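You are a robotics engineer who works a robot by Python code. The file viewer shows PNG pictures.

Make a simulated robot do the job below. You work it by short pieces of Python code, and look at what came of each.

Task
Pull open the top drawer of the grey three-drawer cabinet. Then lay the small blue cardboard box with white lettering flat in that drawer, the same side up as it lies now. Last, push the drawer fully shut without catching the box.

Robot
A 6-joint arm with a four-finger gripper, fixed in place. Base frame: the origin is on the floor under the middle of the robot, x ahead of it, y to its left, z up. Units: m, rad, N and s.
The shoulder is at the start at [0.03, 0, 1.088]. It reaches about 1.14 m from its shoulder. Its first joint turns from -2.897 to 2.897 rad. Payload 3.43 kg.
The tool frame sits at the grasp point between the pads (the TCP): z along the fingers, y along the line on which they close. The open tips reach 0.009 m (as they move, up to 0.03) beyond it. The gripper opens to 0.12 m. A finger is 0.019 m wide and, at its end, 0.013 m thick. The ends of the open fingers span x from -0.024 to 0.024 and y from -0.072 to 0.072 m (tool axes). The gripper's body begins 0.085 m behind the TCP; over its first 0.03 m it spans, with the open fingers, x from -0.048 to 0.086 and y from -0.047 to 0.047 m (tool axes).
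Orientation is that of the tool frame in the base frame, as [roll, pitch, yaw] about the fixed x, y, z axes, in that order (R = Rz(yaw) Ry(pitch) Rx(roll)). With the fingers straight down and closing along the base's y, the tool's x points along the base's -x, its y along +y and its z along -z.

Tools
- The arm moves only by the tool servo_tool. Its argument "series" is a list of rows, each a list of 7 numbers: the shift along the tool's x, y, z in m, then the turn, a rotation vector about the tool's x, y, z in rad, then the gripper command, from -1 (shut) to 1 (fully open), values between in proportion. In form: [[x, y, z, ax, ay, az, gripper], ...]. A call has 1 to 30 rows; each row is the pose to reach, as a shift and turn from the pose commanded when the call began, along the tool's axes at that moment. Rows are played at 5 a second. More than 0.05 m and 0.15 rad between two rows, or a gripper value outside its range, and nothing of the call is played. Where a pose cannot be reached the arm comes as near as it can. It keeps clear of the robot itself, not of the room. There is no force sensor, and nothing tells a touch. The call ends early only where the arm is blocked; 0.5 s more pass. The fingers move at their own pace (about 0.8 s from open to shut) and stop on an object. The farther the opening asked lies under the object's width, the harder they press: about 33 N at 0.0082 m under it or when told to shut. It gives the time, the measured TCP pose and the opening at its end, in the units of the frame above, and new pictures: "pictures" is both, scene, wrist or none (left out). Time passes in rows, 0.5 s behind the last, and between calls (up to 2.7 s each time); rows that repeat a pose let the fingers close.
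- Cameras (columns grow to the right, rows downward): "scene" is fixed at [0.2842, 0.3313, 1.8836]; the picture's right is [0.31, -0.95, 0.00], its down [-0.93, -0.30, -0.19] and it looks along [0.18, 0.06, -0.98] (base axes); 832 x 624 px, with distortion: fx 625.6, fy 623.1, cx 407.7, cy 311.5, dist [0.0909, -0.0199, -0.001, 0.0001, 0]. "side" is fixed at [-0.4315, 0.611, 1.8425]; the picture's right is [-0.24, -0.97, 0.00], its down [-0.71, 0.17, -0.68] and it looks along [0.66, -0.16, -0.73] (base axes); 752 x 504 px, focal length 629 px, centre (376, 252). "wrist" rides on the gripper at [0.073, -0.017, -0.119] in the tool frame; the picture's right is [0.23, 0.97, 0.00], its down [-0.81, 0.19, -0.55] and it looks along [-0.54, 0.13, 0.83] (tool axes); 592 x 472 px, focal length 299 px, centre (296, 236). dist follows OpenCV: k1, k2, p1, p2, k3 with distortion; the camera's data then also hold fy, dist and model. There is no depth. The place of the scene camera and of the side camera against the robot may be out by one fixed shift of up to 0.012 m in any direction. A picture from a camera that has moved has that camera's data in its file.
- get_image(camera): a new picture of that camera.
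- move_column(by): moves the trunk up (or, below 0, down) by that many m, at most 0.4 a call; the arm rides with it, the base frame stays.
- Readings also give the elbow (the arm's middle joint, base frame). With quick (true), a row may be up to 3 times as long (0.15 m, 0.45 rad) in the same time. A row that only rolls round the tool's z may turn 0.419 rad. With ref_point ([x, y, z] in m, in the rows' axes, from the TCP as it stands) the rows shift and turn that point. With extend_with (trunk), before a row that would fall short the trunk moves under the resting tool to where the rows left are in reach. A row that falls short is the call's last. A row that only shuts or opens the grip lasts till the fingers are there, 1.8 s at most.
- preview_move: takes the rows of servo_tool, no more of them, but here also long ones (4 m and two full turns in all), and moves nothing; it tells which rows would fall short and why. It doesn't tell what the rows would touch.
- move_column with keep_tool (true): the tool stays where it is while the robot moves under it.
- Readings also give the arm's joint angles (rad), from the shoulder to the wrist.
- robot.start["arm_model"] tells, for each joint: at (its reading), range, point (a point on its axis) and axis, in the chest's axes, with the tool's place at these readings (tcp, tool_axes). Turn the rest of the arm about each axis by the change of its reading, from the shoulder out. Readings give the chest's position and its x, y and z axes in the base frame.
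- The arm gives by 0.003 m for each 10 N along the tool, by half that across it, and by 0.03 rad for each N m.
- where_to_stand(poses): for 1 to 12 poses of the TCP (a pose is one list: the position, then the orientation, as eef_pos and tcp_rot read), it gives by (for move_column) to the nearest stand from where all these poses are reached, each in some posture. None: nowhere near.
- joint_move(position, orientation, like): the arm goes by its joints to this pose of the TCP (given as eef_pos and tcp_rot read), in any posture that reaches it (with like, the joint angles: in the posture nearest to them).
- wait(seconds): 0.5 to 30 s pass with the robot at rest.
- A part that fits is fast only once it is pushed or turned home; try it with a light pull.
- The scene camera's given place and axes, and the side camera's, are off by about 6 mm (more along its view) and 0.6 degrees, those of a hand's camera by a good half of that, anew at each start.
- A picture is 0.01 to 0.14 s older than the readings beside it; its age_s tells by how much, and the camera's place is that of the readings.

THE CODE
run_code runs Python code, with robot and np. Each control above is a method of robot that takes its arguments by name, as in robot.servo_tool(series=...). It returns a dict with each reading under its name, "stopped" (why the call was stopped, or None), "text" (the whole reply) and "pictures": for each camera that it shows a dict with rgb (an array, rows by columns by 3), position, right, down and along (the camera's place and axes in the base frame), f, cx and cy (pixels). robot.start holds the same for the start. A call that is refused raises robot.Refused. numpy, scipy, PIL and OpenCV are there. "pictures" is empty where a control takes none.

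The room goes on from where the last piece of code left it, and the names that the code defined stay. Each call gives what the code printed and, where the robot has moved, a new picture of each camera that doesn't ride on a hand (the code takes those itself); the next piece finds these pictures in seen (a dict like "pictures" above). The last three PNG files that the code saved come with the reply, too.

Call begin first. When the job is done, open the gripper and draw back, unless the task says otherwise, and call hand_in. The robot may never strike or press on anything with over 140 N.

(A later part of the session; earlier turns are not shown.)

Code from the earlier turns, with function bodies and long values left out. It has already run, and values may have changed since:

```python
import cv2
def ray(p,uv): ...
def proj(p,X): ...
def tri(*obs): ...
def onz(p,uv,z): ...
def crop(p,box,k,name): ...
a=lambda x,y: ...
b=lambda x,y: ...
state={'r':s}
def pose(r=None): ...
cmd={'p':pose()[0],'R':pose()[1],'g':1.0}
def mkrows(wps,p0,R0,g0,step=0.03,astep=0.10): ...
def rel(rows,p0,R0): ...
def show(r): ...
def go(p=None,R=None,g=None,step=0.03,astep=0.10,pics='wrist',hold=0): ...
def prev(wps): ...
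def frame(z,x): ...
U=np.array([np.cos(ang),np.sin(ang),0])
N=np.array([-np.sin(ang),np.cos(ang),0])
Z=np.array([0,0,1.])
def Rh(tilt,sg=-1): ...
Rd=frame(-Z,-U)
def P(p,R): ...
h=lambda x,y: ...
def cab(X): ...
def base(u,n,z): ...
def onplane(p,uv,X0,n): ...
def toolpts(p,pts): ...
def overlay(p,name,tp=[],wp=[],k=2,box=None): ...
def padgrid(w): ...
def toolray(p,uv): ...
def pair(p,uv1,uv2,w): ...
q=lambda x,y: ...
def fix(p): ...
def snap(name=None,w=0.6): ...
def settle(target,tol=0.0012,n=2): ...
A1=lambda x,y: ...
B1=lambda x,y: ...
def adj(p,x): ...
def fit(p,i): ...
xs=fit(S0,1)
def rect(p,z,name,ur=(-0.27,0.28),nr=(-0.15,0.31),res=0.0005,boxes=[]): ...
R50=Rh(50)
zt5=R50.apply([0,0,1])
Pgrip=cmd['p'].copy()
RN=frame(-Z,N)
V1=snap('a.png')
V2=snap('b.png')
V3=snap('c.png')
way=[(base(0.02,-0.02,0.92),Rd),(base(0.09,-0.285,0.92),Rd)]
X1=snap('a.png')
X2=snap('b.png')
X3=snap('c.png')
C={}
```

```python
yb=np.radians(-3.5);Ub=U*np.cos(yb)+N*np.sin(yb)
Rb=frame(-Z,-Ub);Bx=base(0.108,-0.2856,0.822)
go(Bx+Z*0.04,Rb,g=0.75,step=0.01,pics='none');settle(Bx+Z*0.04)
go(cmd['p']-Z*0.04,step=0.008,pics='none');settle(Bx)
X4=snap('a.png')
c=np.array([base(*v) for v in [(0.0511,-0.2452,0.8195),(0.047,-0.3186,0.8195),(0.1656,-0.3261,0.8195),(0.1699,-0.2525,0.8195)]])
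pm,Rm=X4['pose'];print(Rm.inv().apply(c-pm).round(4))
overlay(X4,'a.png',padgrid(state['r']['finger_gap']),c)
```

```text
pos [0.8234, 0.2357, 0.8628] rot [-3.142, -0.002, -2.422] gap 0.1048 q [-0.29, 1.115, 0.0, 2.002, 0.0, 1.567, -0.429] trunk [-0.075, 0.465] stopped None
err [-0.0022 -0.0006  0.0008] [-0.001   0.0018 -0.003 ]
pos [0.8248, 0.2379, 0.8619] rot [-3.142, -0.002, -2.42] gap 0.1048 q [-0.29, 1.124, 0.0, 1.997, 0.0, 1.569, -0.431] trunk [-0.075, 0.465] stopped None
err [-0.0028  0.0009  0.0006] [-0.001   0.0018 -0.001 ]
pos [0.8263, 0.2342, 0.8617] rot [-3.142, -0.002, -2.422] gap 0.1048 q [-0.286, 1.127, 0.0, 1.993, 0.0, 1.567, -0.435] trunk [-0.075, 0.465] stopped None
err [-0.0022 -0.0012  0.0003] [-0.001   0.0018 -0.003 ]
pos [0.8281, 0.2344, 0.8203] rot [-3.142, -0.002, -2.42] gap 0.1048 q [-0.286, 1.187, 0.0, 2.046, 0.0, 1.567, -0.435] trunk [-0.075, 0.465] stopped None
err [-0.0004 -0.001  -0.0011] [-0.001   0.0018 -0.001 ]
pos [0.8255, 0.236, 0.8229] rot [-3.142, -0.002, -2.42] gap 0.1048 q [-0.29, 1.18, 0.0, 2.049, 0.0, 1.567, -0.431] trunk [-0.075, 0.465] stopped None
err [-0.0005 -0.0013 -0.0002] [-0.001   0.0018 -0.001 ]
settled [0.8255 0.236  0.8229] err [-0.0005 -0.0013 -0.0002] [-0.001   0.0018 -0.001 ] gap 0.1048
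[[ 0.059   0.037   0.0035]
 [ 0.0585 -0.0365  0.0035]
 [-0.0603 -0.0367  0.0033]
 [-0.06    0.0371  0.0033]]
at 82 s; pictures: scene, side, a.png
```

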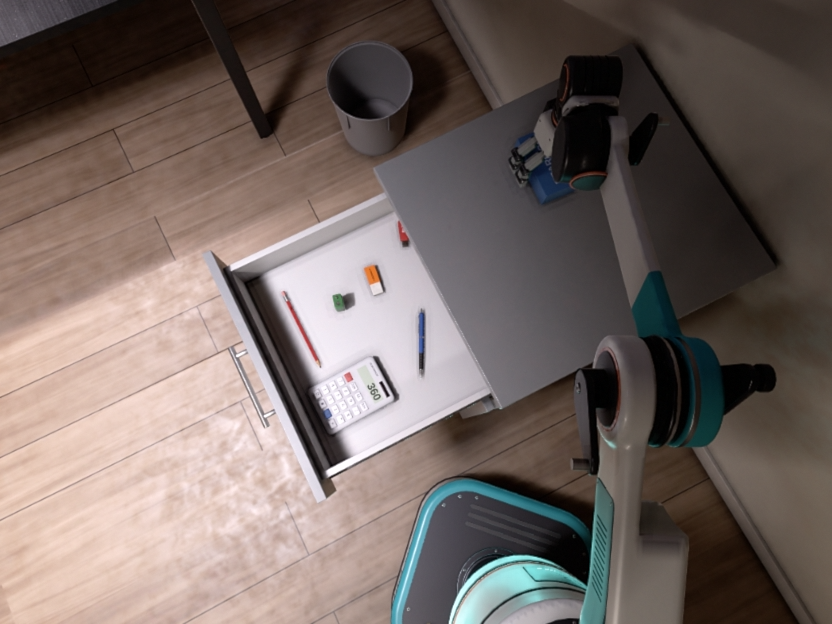

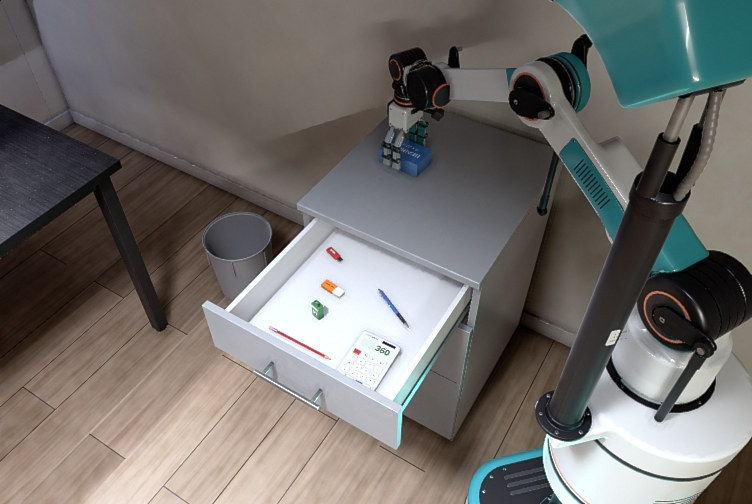

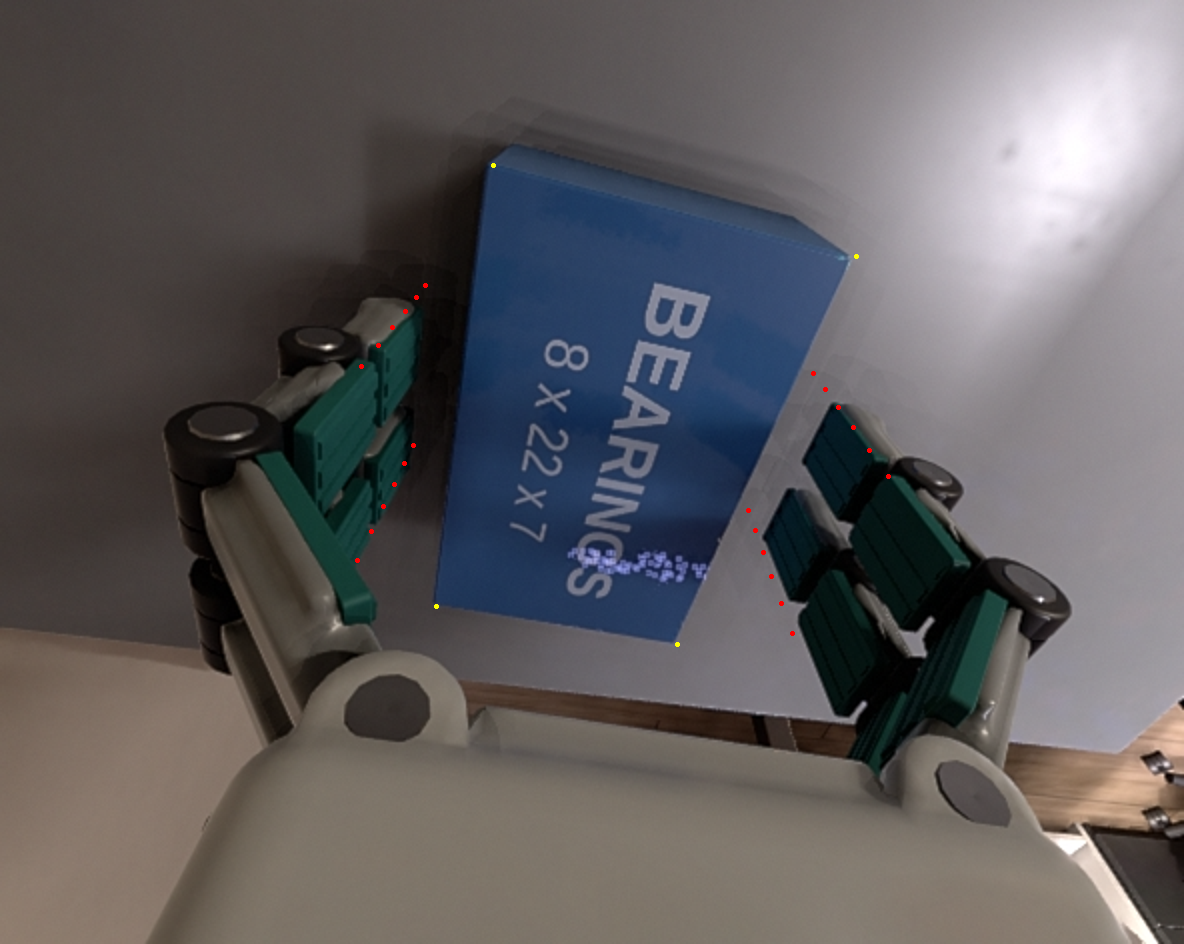

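```python
go(cmd['p']-Z*0.002,g=0.35,hold=1,pics='none')
go(g=0.095,hold=4,pics='none')
X5=snap('a.png');Zgrasp=X5['pose'][0][2]
go(cmd['p']+Z*0.02,step=0.005,pics='none')
X6=snap('b.png')
```

```text
pos [0.8252, 0.2359, 0.8208] rot [-3.137, 0.005, -2.422] gap 0.0808 q [-0.288, 1.175, 0.0, 2.058, 0.0, 1.56, -0.431] trunk [-0.075, 0.465] stopped None
err [-0.0008 -0.0014 -0.0003] [-0.0001 -0.0068 -0.003 ]
pos [0.8251, 0.2382, 0.8221] rot [-3.137, 0.003, -2.424] gap 0.0753 q [-0.29, 1.175, 0.0, 2.056, -0.002, 1.562, -0.429] trunk [-0.075, 0.465] stopped None
err [-0.0009  0.0009  0.001 ] [-0.0015 -0.0053 -0.005 ]
settled [0.8251 0.2381 0.8221] err [-0.0009  0.0008  0.001 ] [-0.0015 -0.0053 -0.003 ] gap 0.0753
pos [0.8244, 0.2373, 0.8425] rot [-3.137, 0.003, -2.422] gap 0.0753 q [-0.29, 1.141, 0.0, 2.033, -0.002, 1.562, -0.431] trunk [-0.075, 0.465] stopped None
err [-0.0016 -0.      0.0014] [-0.0015 -0.0053 -0.003 ]
settled [0.8246 0.2374 0.8423] err [-0.0014  0.0001  0.0012] [-0.0015 -0.0053 -0.003 ] gap 0.0753
at 86 s; pictures: scene, side, a.png, b.png
```

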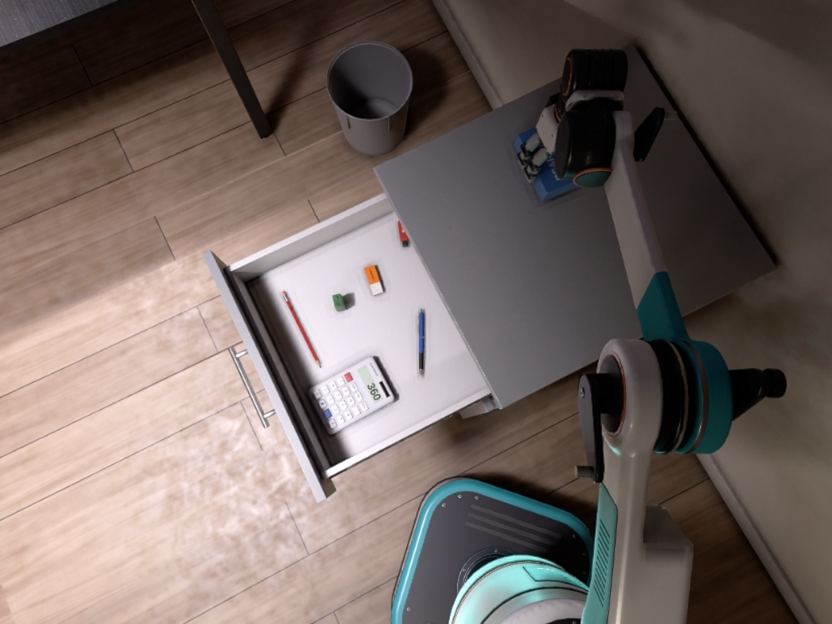

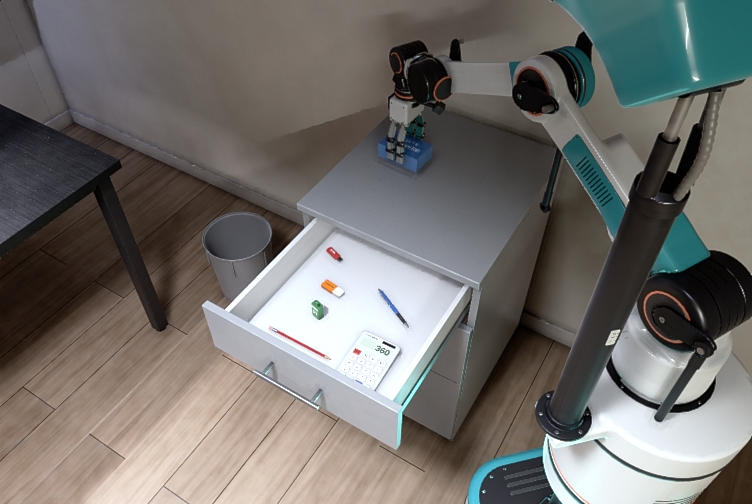

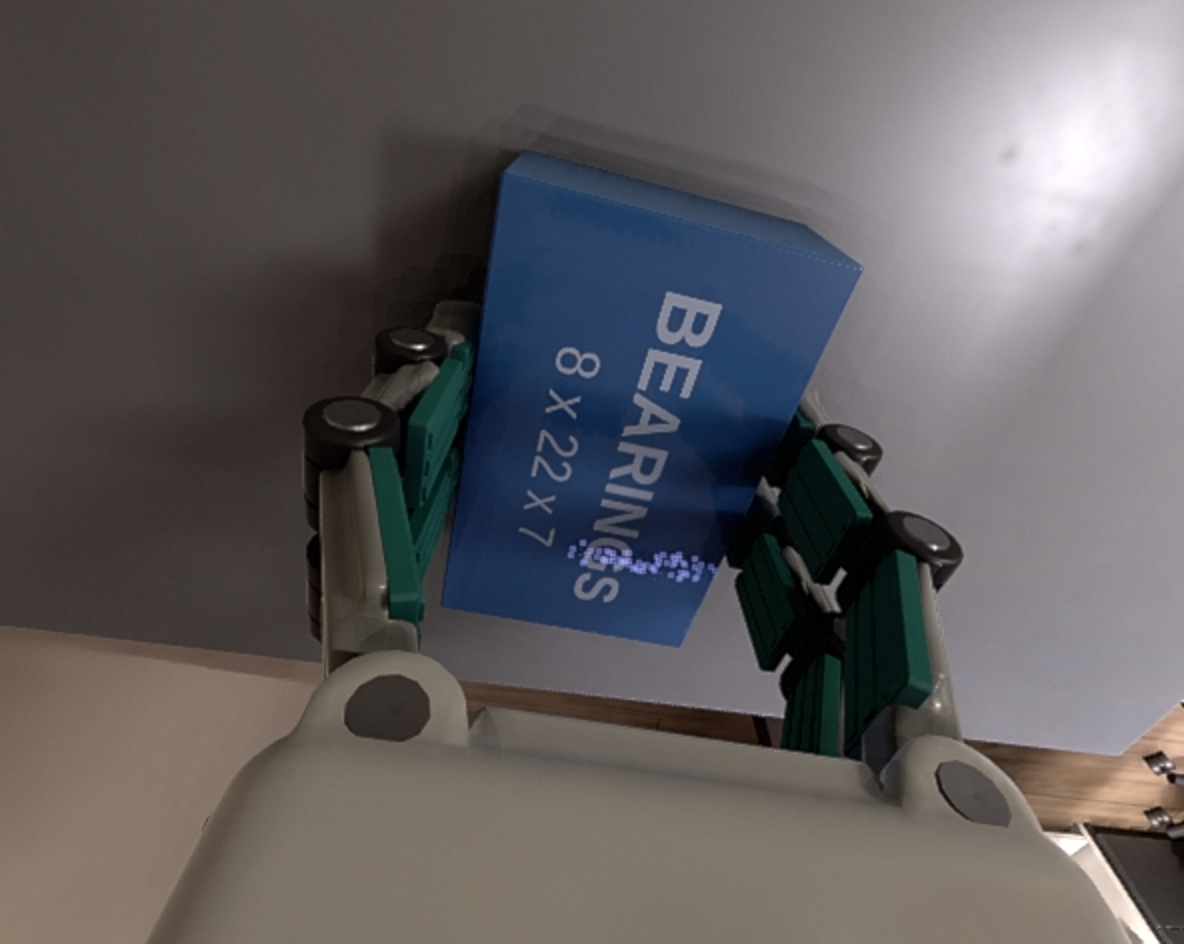

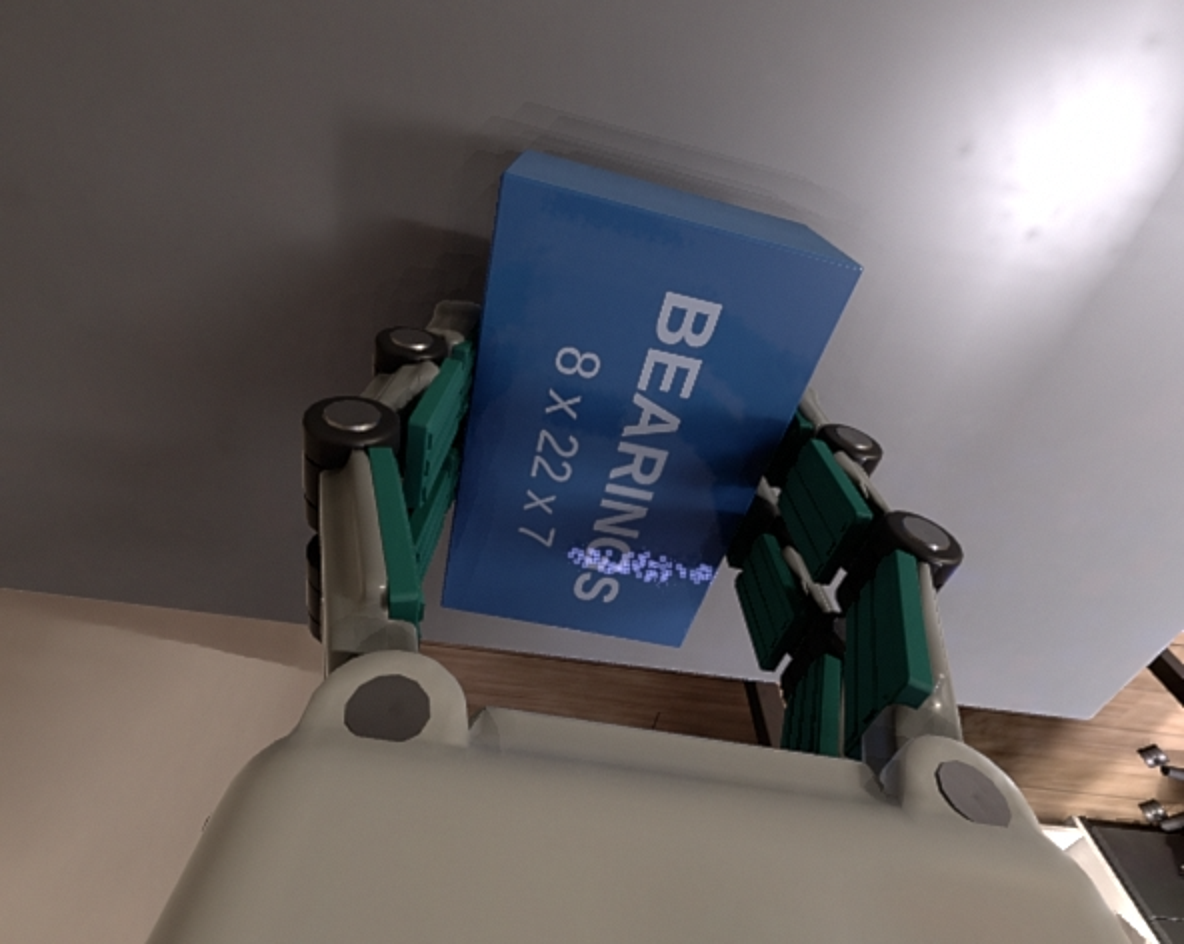

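```python
way=[(base(0.108,-0.2856,0.875),Rb),(base(0.04,-0.06,0.875),Rd),(base(0.014,0.113,0.875),RN),(base(0.014,0.113,0.74),RN)]
r=prev(way+[(base(0.014,0.113,0.664),RN)])
if 'every row' in r['text']:
    go(*way[0],step=0.012,pics='none');go(*way[1],step=0.02,pics='none');go(*way[2],step=0.02,astep=0.08,pics='none');go(*way[3],step=0.012,pics='none')
    settle(way[3][0])
    X7=snap()
    fp=[base(0.014+i*0.0378,0.113+j*0.06,0.627) for i,j in((1,1),(1,-1),(-1,-1),(-1,1))]
    overlay(X7,'a.png',[],fp)
    print(cab(X7['pose'][0]))
```

```text
every row is in reach
pos [0.8235, 0.2361, 0.8771] rot [-3.137, 0.003, -2.422] gap 0.0753 q [-0.29, 1.096, 0.0, 1.984, -0.002, 1.562, -0.431] trunk [-0.075, 0.465] stopped None
err [-0.0021 -0.0002  0.0021] [-0.0015 -0.0053 -0.003 ]
pos [0.615, 0.3446, 0.8769] rot [-3.138, 0.002, -2.358] gap 0.0753 q [-0.534, 0.78, 0.0, 2.32, -0.003, 1.564, -0.25] trunk [-0.075, 0.465] stopped None
err [-0.0032 -0.0035  0.0019] [-0.0011 -0.004  -0.0001]
pos [0.4743, 0.4544, 0.8757] rot [3.139, 0.001, 2.352] gap 0.0753 q [-0.796, 0.707, 0.0, 2.395, 0.0, 1.564, 1.583] trunk [-0.075, 0.465] stopped None
err [-0.0034  0.0021  0.0007] [ 0.0011 -0.0025 -0.0024]
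pos [0.476, 0.4518, 0.7411] rot [3.138, 0.0, 2.355] gap 0.0753 q [-0.792, 0.97, 0.0, 2.634, 0.0, 1.564, 1.58] trunk [-0.075, 0.465] stopped None
err [-0.0017 -0.0005  0.0011] [ 0.0025 -0.0025  0.0006]
pos [0.479, 0.4529, 0.74] rot [3.14, 0.0, 2.355] gap 0.0753 q [-0.789, 0.976, 0.0, 2.628, 0.0, 1.564, 1.576] trunk [-0.075, 0.465] stopped None
err [-0.0002  0.0002  0.0012] [ 0.0011 -0.0011  0.0006]
pos [0.4766, 0.4517, 0.74] rot [3.138, 0.0, 2.355] gap 0.0753 q [-0.791, 0.974, 0.0, 2.635, 0.0, 1.564, 1.578] trunk [-0.075, 0.465] stopped None
err [-0.0018 -0.0001  0.0008] [ 0.0025 -0.0025  0.0006]
settled [0.4767 0.4517 0.7399] err [-0.0017 -0.0001  0.0007] [ 0.0025 -0.0025  0.0006] gap 0.0753
[0.0129 0.1132 0.7399]
at 100 s; pictures: scene, side, a.png
```

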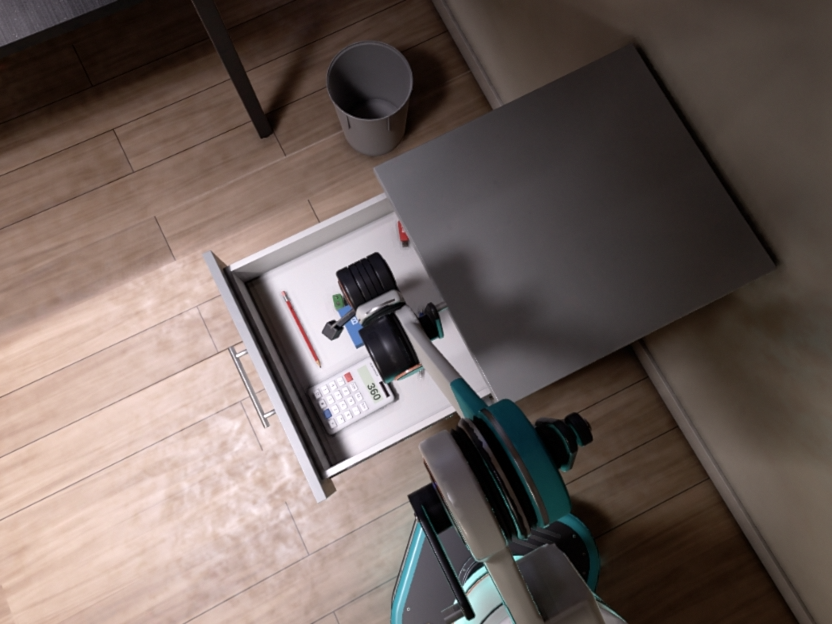

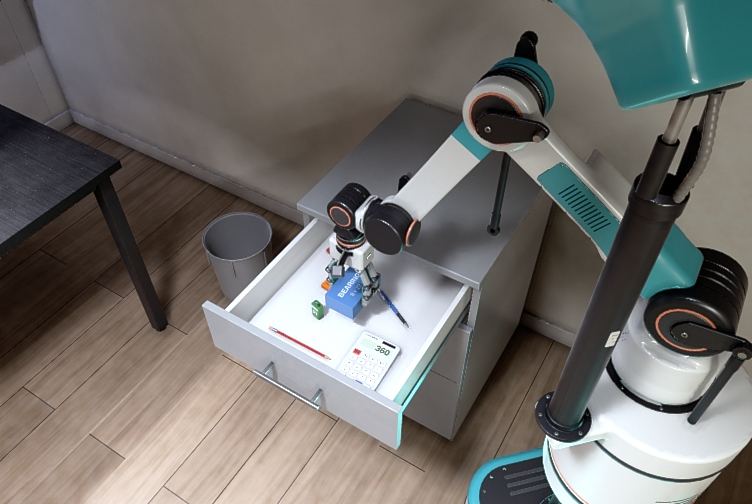

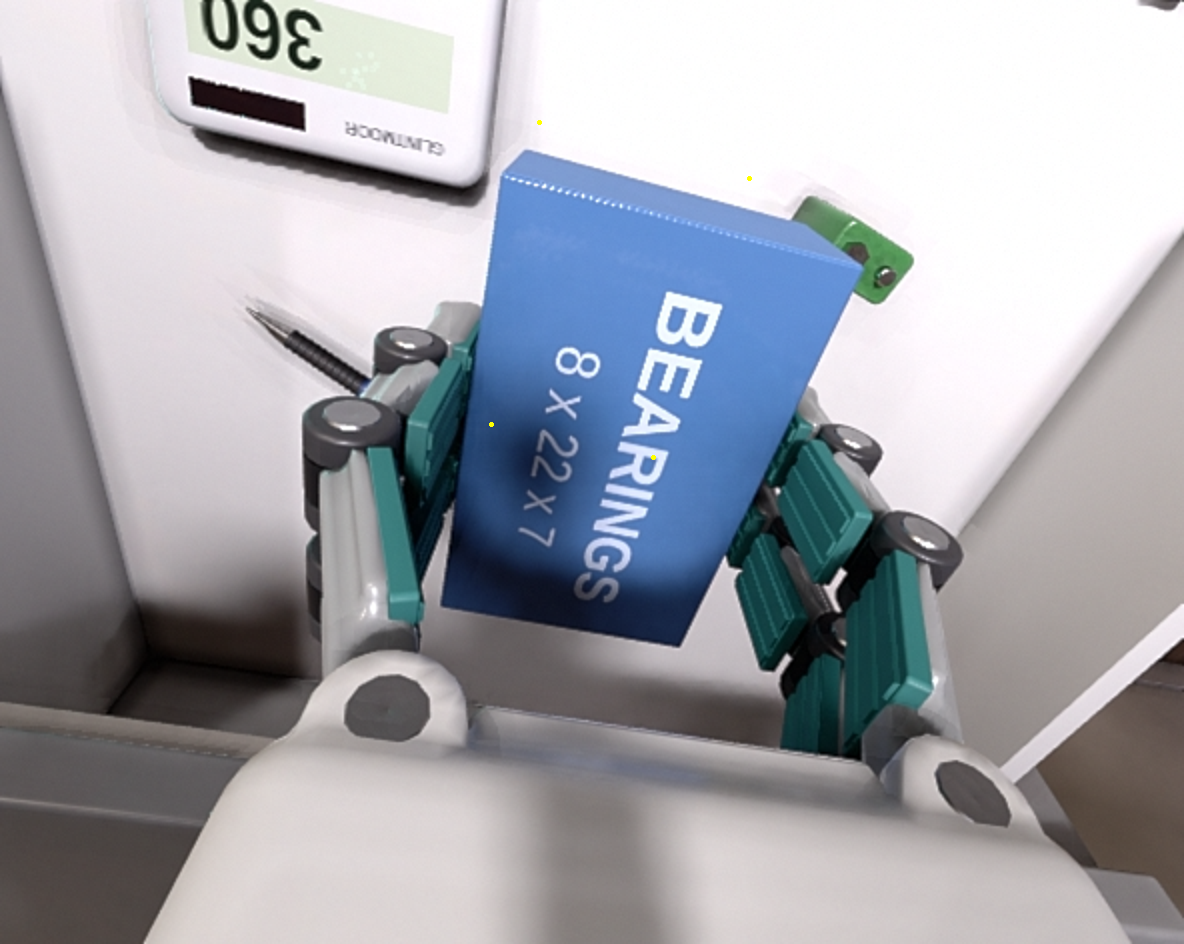

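```python
go(cmd['p']-Z*0.059,step=0.006,pics='none')
X8=snap();overlay(X8,'a.png',[],fp);print(cab(X8['pose'][0]))
crop(robot.get_image(camera='side')['pictures']['side'],(260,190,460,380),5,'b.png')
```

```text
pos [0.4762, 0.4504, 0.6812] rot [3.138, 0.0, 2.355] gap 0.0753 q [-0.791, 1.101, 0.0, 2.712, 0.0, 1.564, 1.578] trunk [-0.075, 0.465] stopped None
err [-0.0022 -0.0014  0.001 ] [ 0.0025 -0.0025  0.0006]
settled [0.476  0.4509 0.6812] err [-0.0024 -0.0009  0.001 ] [ 0.0025 -0.0025  0.0006] gap 0.0753
[0.0118 0.1132 0.6812]
at 103 s; pictures: scene, side, a.png, b.png
```

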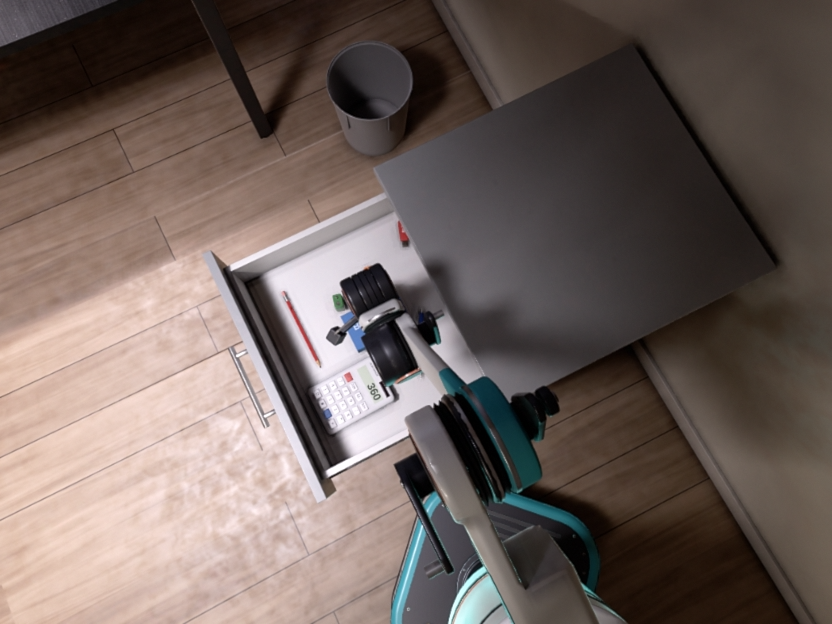

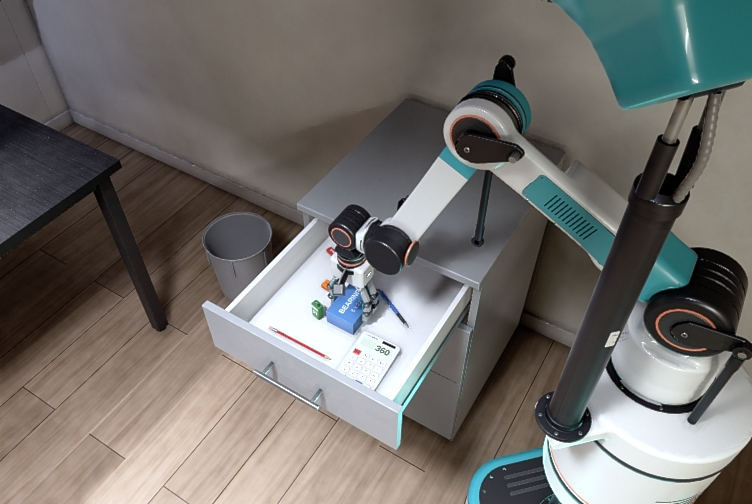

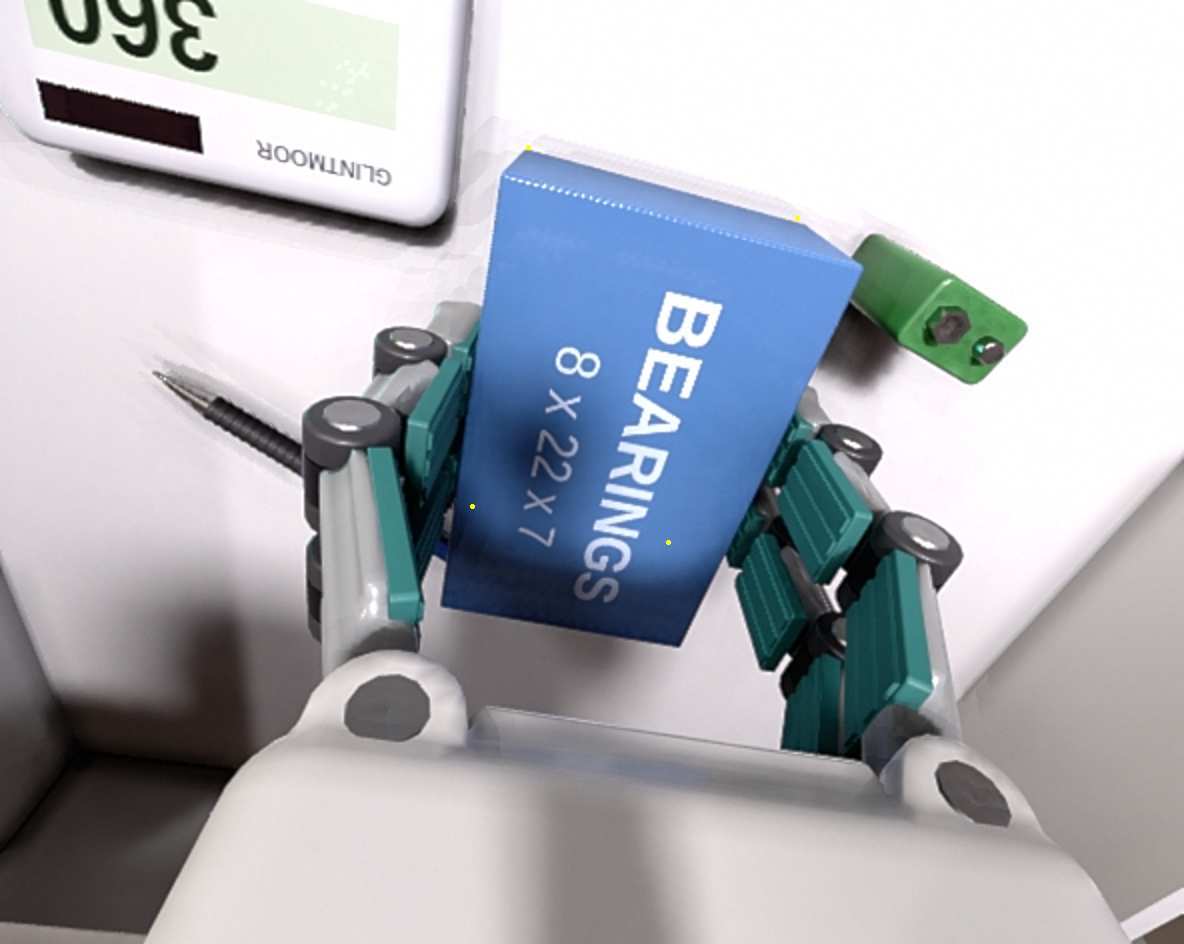

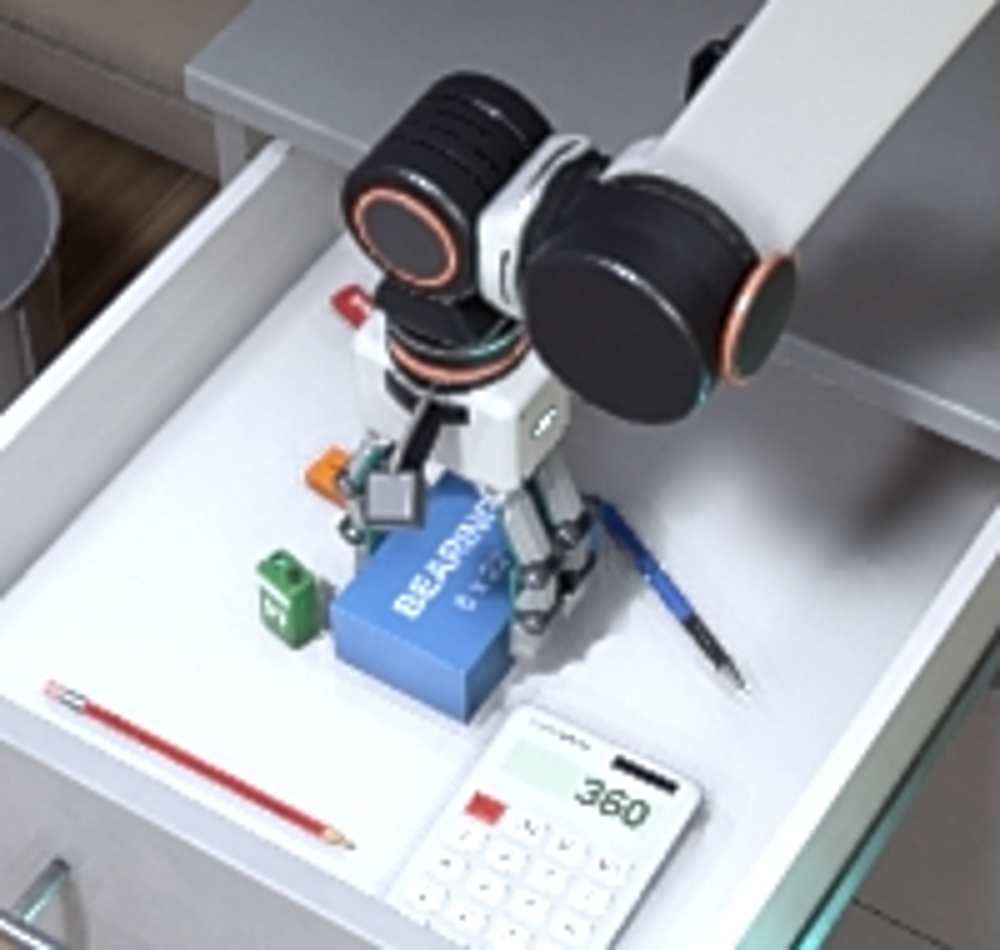

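```python
log=[]
for zc in (0.674,0.671,0.669,0.667,0.665):
    p=cmd['p'].copy();p[2]=zc
    go(p,step=0.002,pics='none');X=snap(w=0.5);log.append(X)
    g0=cv2.cvtColor(X8['rgb'],cv2.COLOR_RGB2GRAY).astype(np.float32);g1=cv2.cvtColor(X['rgb'],cv2.COLOR_RGB2GRAY).astype(np.float32)
    print(zc,'z',X['pose'][0][2],'box shift',np.round(cv2.phaseCorrelate(g0[130:310,250:370].copy(),g1[130:310,250:370].copy())[0],2),'calc shift',np.round(cv2.phaseCorrelate(g0[50:120,90:230].copy(),g1[50:120,90:230].copy())[0],2))
    if X['pose'][0][2]-zc>0.0032: break
overlay(X,'a.png',[],fp)
```

```text
pos [0.4771, 0.4513, 0.6738] rot [3.138, 0.0, 2.355] gap 0.0753 q [-0.789, 1.115, 0.0, 2.719, 0.0, 1.564, 1.576] trunk [-0.075, 0.465] stopped None
err [-0.0013 -0.0005 -0.0002] [ 0.0025 -0.0025  0.0006]
settled [0.4771 0.4514 0.6738] err [-0.0013 -0.0004 -0.0002] [ 0.0025 -0.0025  0.0006] gap 0.0753
0.674 z 0.6738 box shift [0.01 0.01] calc shift [-0.3  -0.12]
pos [0.4767, 0.4509, 0.6726] rot [3.14, 0.003, 2.353] gap 0.0753 q [-0.791, 1.121, 0.0, 2.721, -0.003, 1.564, 1.578] trunk [-0.075, 0.465] stopped None
err [-0.0017 -0.0009  0.0016] [-0.001  -0.0032 -0.0014]
settled [0.4767 0.451  0.6727] err [-0.0017 -0.0008  0.0017] [-0.0003 -0.0025 -0.0014] gap 0.0753
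0.671 z 0.6727 box shift [ 0.01 -0.01] calc shift [-0.81  0.26]
pos [0.4765, 0.4513, 0.6725] rot [-3.14, 0.003, 2.356] gap 0.0753 q [-0.792, 1.122, 0.0, 2.719, -0.003, 1.569, 1.578] trunk [-0.075, 0.465] stopped None
err [-0.0019 -0.0005  0.0035] [-0.0032 -0.001   0.0015]
settled [0.4764 0.4514 0.6724] err [-0.002  -0.0004  0.0034] [-0.0032 -0.001   0.0015] gap 0.0753
0.669 z 0.6724 box shift [ 0.02 -0.01] calc shift [-0.88  0.51]
at 107 s; pictures: scene, side, a.png
```

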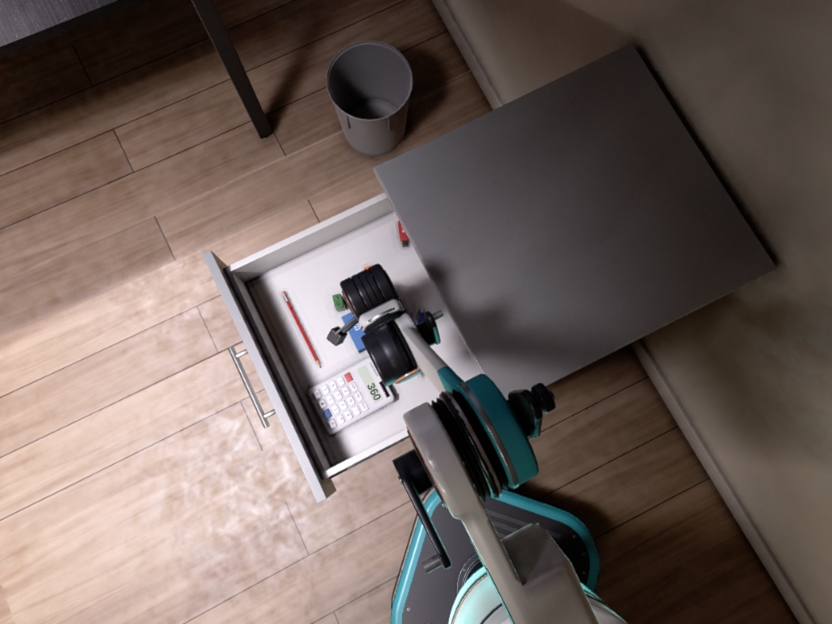

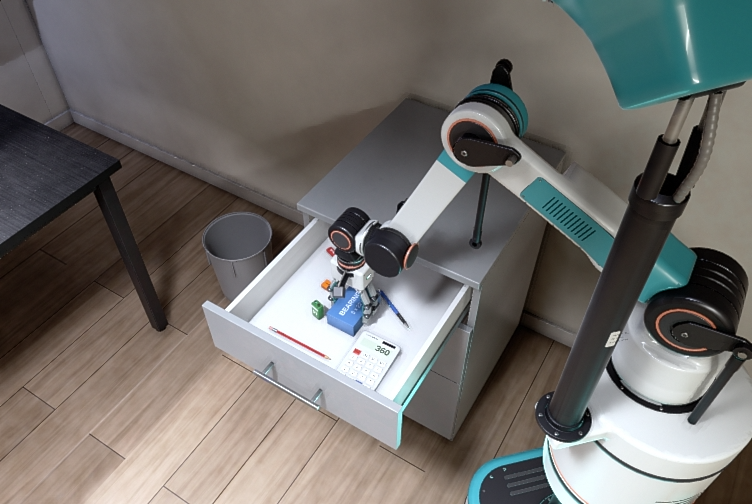

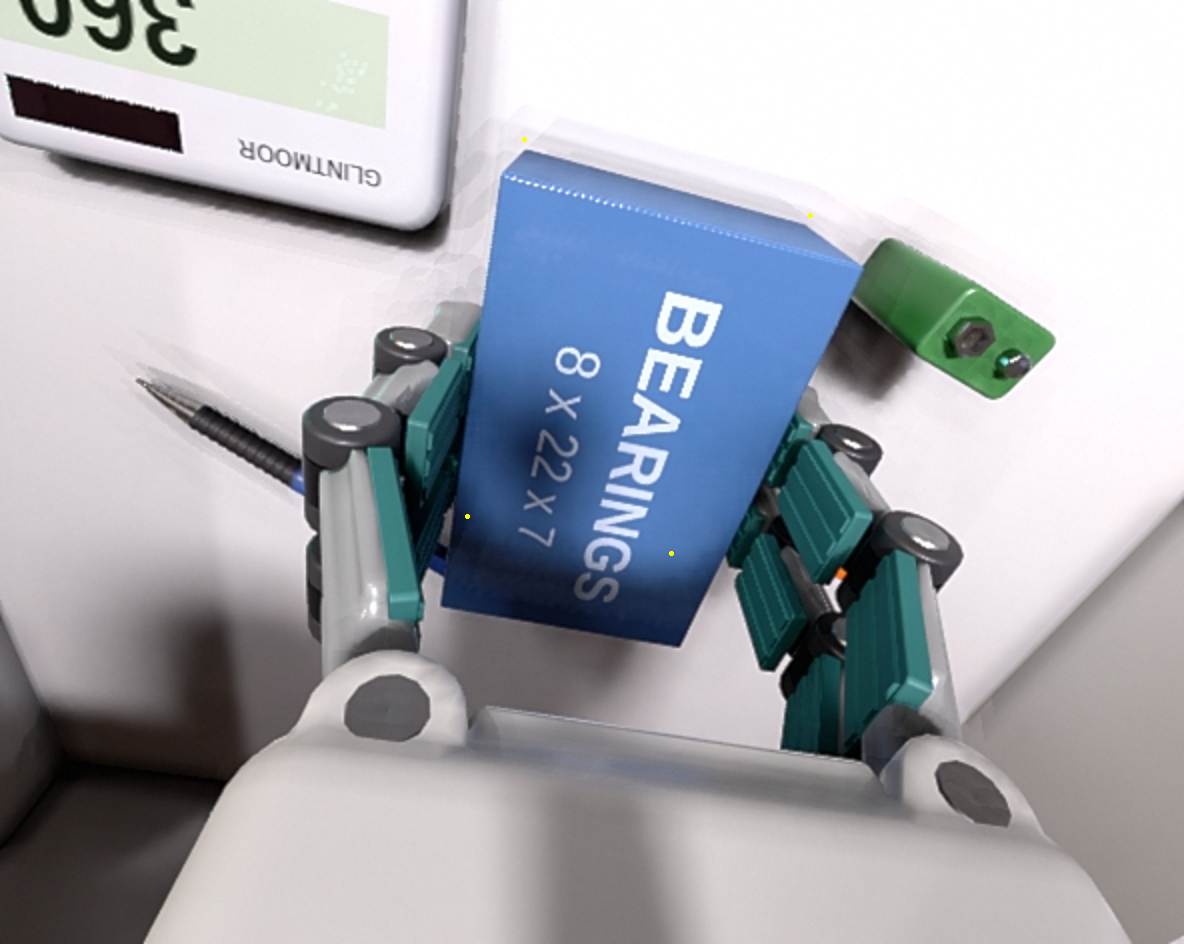

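```python
p=cmd['p'].copy();p[2]=0.667
go(p,pics='none');X=snap(w=0.5)
if X['pose'][0][2]>0.671:
    p[2]=0.6715;go(p,pics='none')
    go(g=0.28,hold=2,pics='none')
    go(g=0.43,hold=2,pics='none')
    X9=snap('a.png')
```

```text
pos [0.4764, 0.4514, 0.6724] rot [-3.138, 0.003, 2.356] gap 0.0753 q [-0.792, 1.124, 0.0, 2.717, -0.003, 1.571, 1.578] trunk [-0.075, 0.465] stopped None
err [-0.002  -0.0004  0.0054] [-0.0047  0.0004  0.0015]
settled [0.4764 0.4514 0.6724] err [-0.002  -0.0004  0.0054] [-0.0047  0.0004  0.0015] gap 0.0753
pos [0.4763, 0.4518, 0.6731] rot [-3.14, 0.003, 2.356] gap 0.0753 q [-0.792, 1.121, 0.0, 2.717, -0.003, 1.567, 1.58] trunk [-0.075, 0.465] stopped None
err [-0.0021  0.      0.0016] [-0.0032 -0.001   0.0015]
pos [0.4763, 0.4519, 0.6735] rot [-3.14, -0.001, 2.355] gap 0.0763 q [-0.791, 1.121, 0.0, 2.717, 0.002, 1.567, 1.576] trunk [-0.075, 0.465] stopped None
err [-0.0021  0.0001  0.002 ] [-0.0004  0.0018  0.0006]
pos [0.4759, 0.4516, 0.6731] rot [-3.141, 0.0, 2.356] gap 0.0856 q [-0.792, 1.119, 0.0, 2.721, 0.0, 1.566, 1.578] trunk [-0.075, 0.465] stopped None
err [-0.0025 -0.0002  0.0016] [-0.0004  0.0004  0.0016]
settled [0.476  0.4516 0.6731] err [-0.0024 -0.0002  0.0016] [-0.0004  0.0004  0.0016] gap 0.0856
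at 111 s; pictures: scene, side, a.png
```

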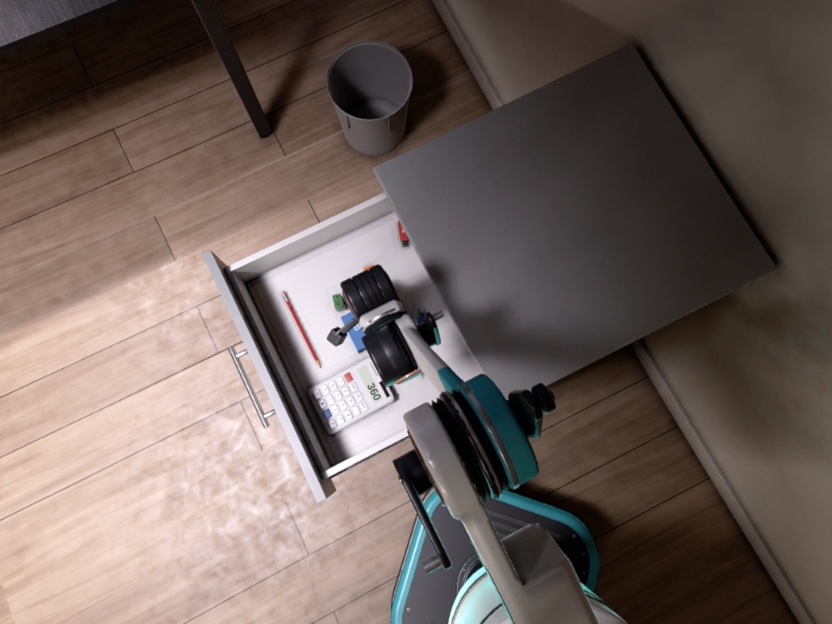

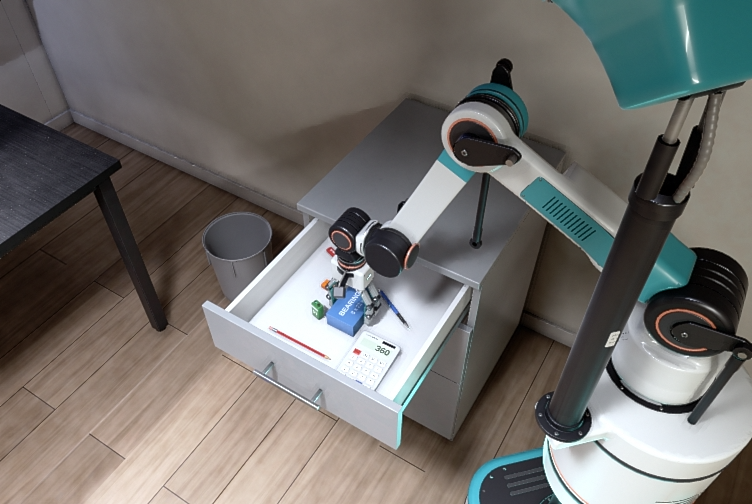

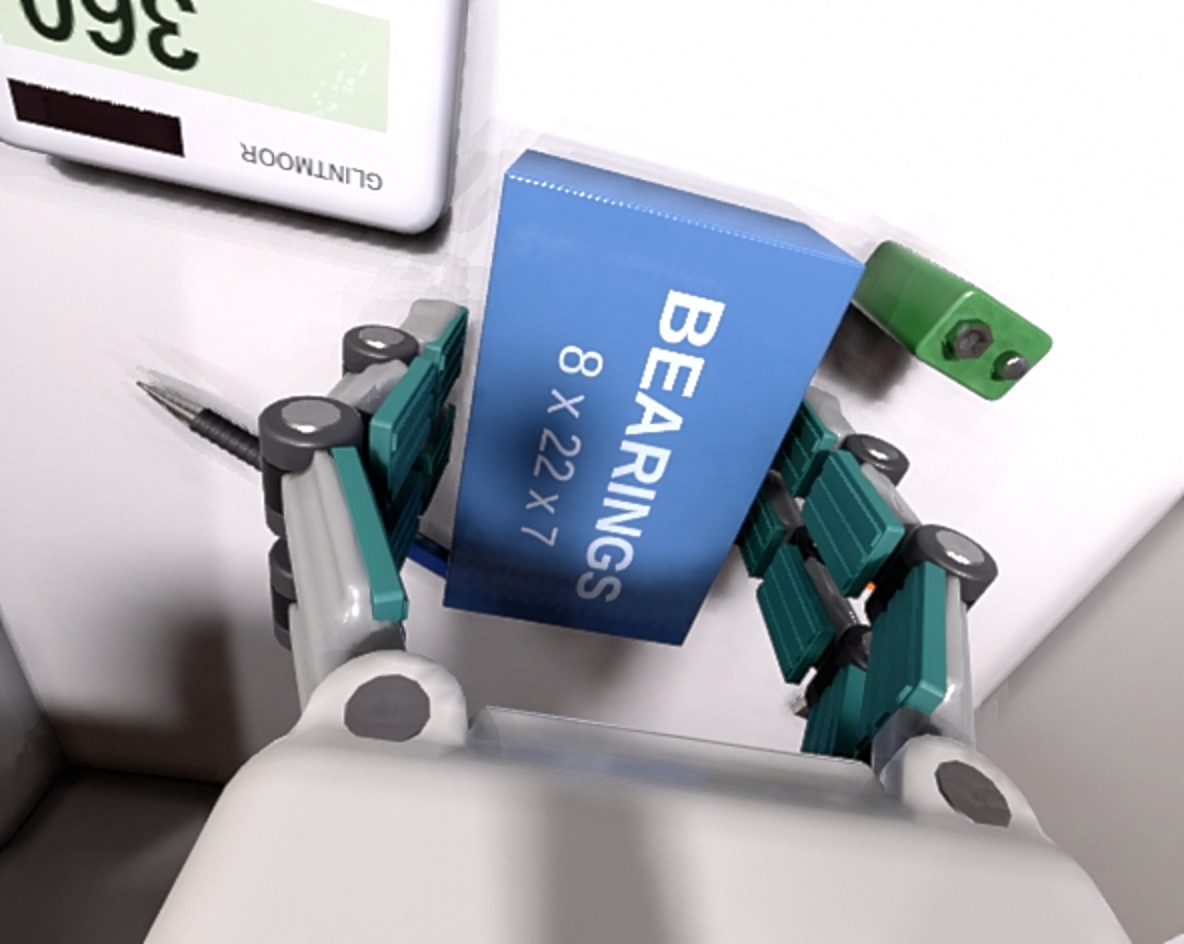

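```python
go(cmd['p']+Z*0.04,step=0.005,pics='none')
go(base(0.014,0.125,0.80),step=0.02,pics='none');Y1=snap('a.png')
go(base(0.014,0.14,0.87),RN,pics='none')
way=[(base(0.014,0.25,0.88),Rd),(base(0.007,0.40,0.83),R50),(Pgrip-zt5*0.06,R50)]
r=prev(way+[(Pgrip,R50)]+[(Pgrip-N*d,R50) for d in (0.1,0.2,0.3,0.355)])
if 'every row' in r['text']:
    go(*way[0],g=-0.55,pics='none');go(*way[1],pics='none');go(*way[2],step=0.02,pics='none')
    Y2=snap()
    OPEN=0.351
    overlay(Y2,'b.png',padgrid(state['r']['finger_gap']),[base(u,0.0342+OPEN,0.676) for u in np.linspace(-0.0755,0.0897,12)])
    S3=adj(robot.get_image(camera='scene')['pictures']['scene'],xs);rect(S3,0.629,'c.png',nr=(-0.1,0.38))
```

```text
pos [0.4775, 0.451, 0.7118] rot [-3.141, 0.0, 2.356] gap 0.0856 q [-0.791, 1.035, 0.0, 2.674, 0.0, 1.566, 1.576] trunk [-0.075, 0.465] stopped None
err [-0.0009 -0.0008  0.0003] [-0.0004  0.0004  0.0016]
pos [0.4664, 0.4592, 0.8004] rot [-3.141, 0.0, 2.356] gap 0.0856 q [-0.81, 0.848, 0.0, 2.541, 0.0, 1.566, 1.595] trunk [-0.075, 0.465] stopped None
err [-0.0028 -0.0016  0.0004] [-0.0004  0.0004  0.0016]
settled [0.4663 0.4591 0.8004] err [-0.0029 -0.0017  0.0004] [-0.0004  0.0004  0.0016] gap 0.0856
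pos [0.454, 0.4699, 0.8729] rot [-3.141, 0.001, 2.356] gap 0.0856 q [-0.838, 0.71, 0.0, 2.407, -0.002, 1.566, 1.623] trunk [-0.075, 0.465] stopped None
err [-0.0046 -0.0015  0.0029] [-0.0011 -0.0003  0.0016]
every row is in reach
pos [0.3789, 0.549, 0.8811] rot [-3.136, 0.002, -2.361] gap 0.0263 q [-1.005, 0.724, 0.0, 2.356, -0.003, 1.566, 0.225] trunk [-0.075, 0.465] stopped None
err [-0.002  -0.0004  0.0011] [-0.0026 -0.0054 -0.0031]
pos [0.2679, 0.6512, 0.832] rot [-2.443, -0.001, -2.358] gap 0.0263 q [-1.407, 1.121, 0.0, 2.271, -0.6, 1.953, 0.504] trunk [-0.075, 0.465] stopped None
err [-0.0022  0.0005  0.002 ] [-0.001   0.0004 -0.0001]
pos [0.2478, 0.6707, 0.7306] rot [-2.445, -0.001, -2.359] gap 0.0263 q [-1.435, 1.337, 0.0, 2.327, -0.588, 1.969, 0.531] trunk [-0.075, 0.465] stopped None
err [-0.0004 -0.0016  0.0012] [ 0.0004  0.0018 -0.0011]
settled [0.2477 0.671  0.7306] err [-0.0005 -0.0013  0.0012] [-0.0003  0.0011 -0.0001] gap 0.0263
at 124 s; pictures: scene, side, a.png, b.png, c.png
```

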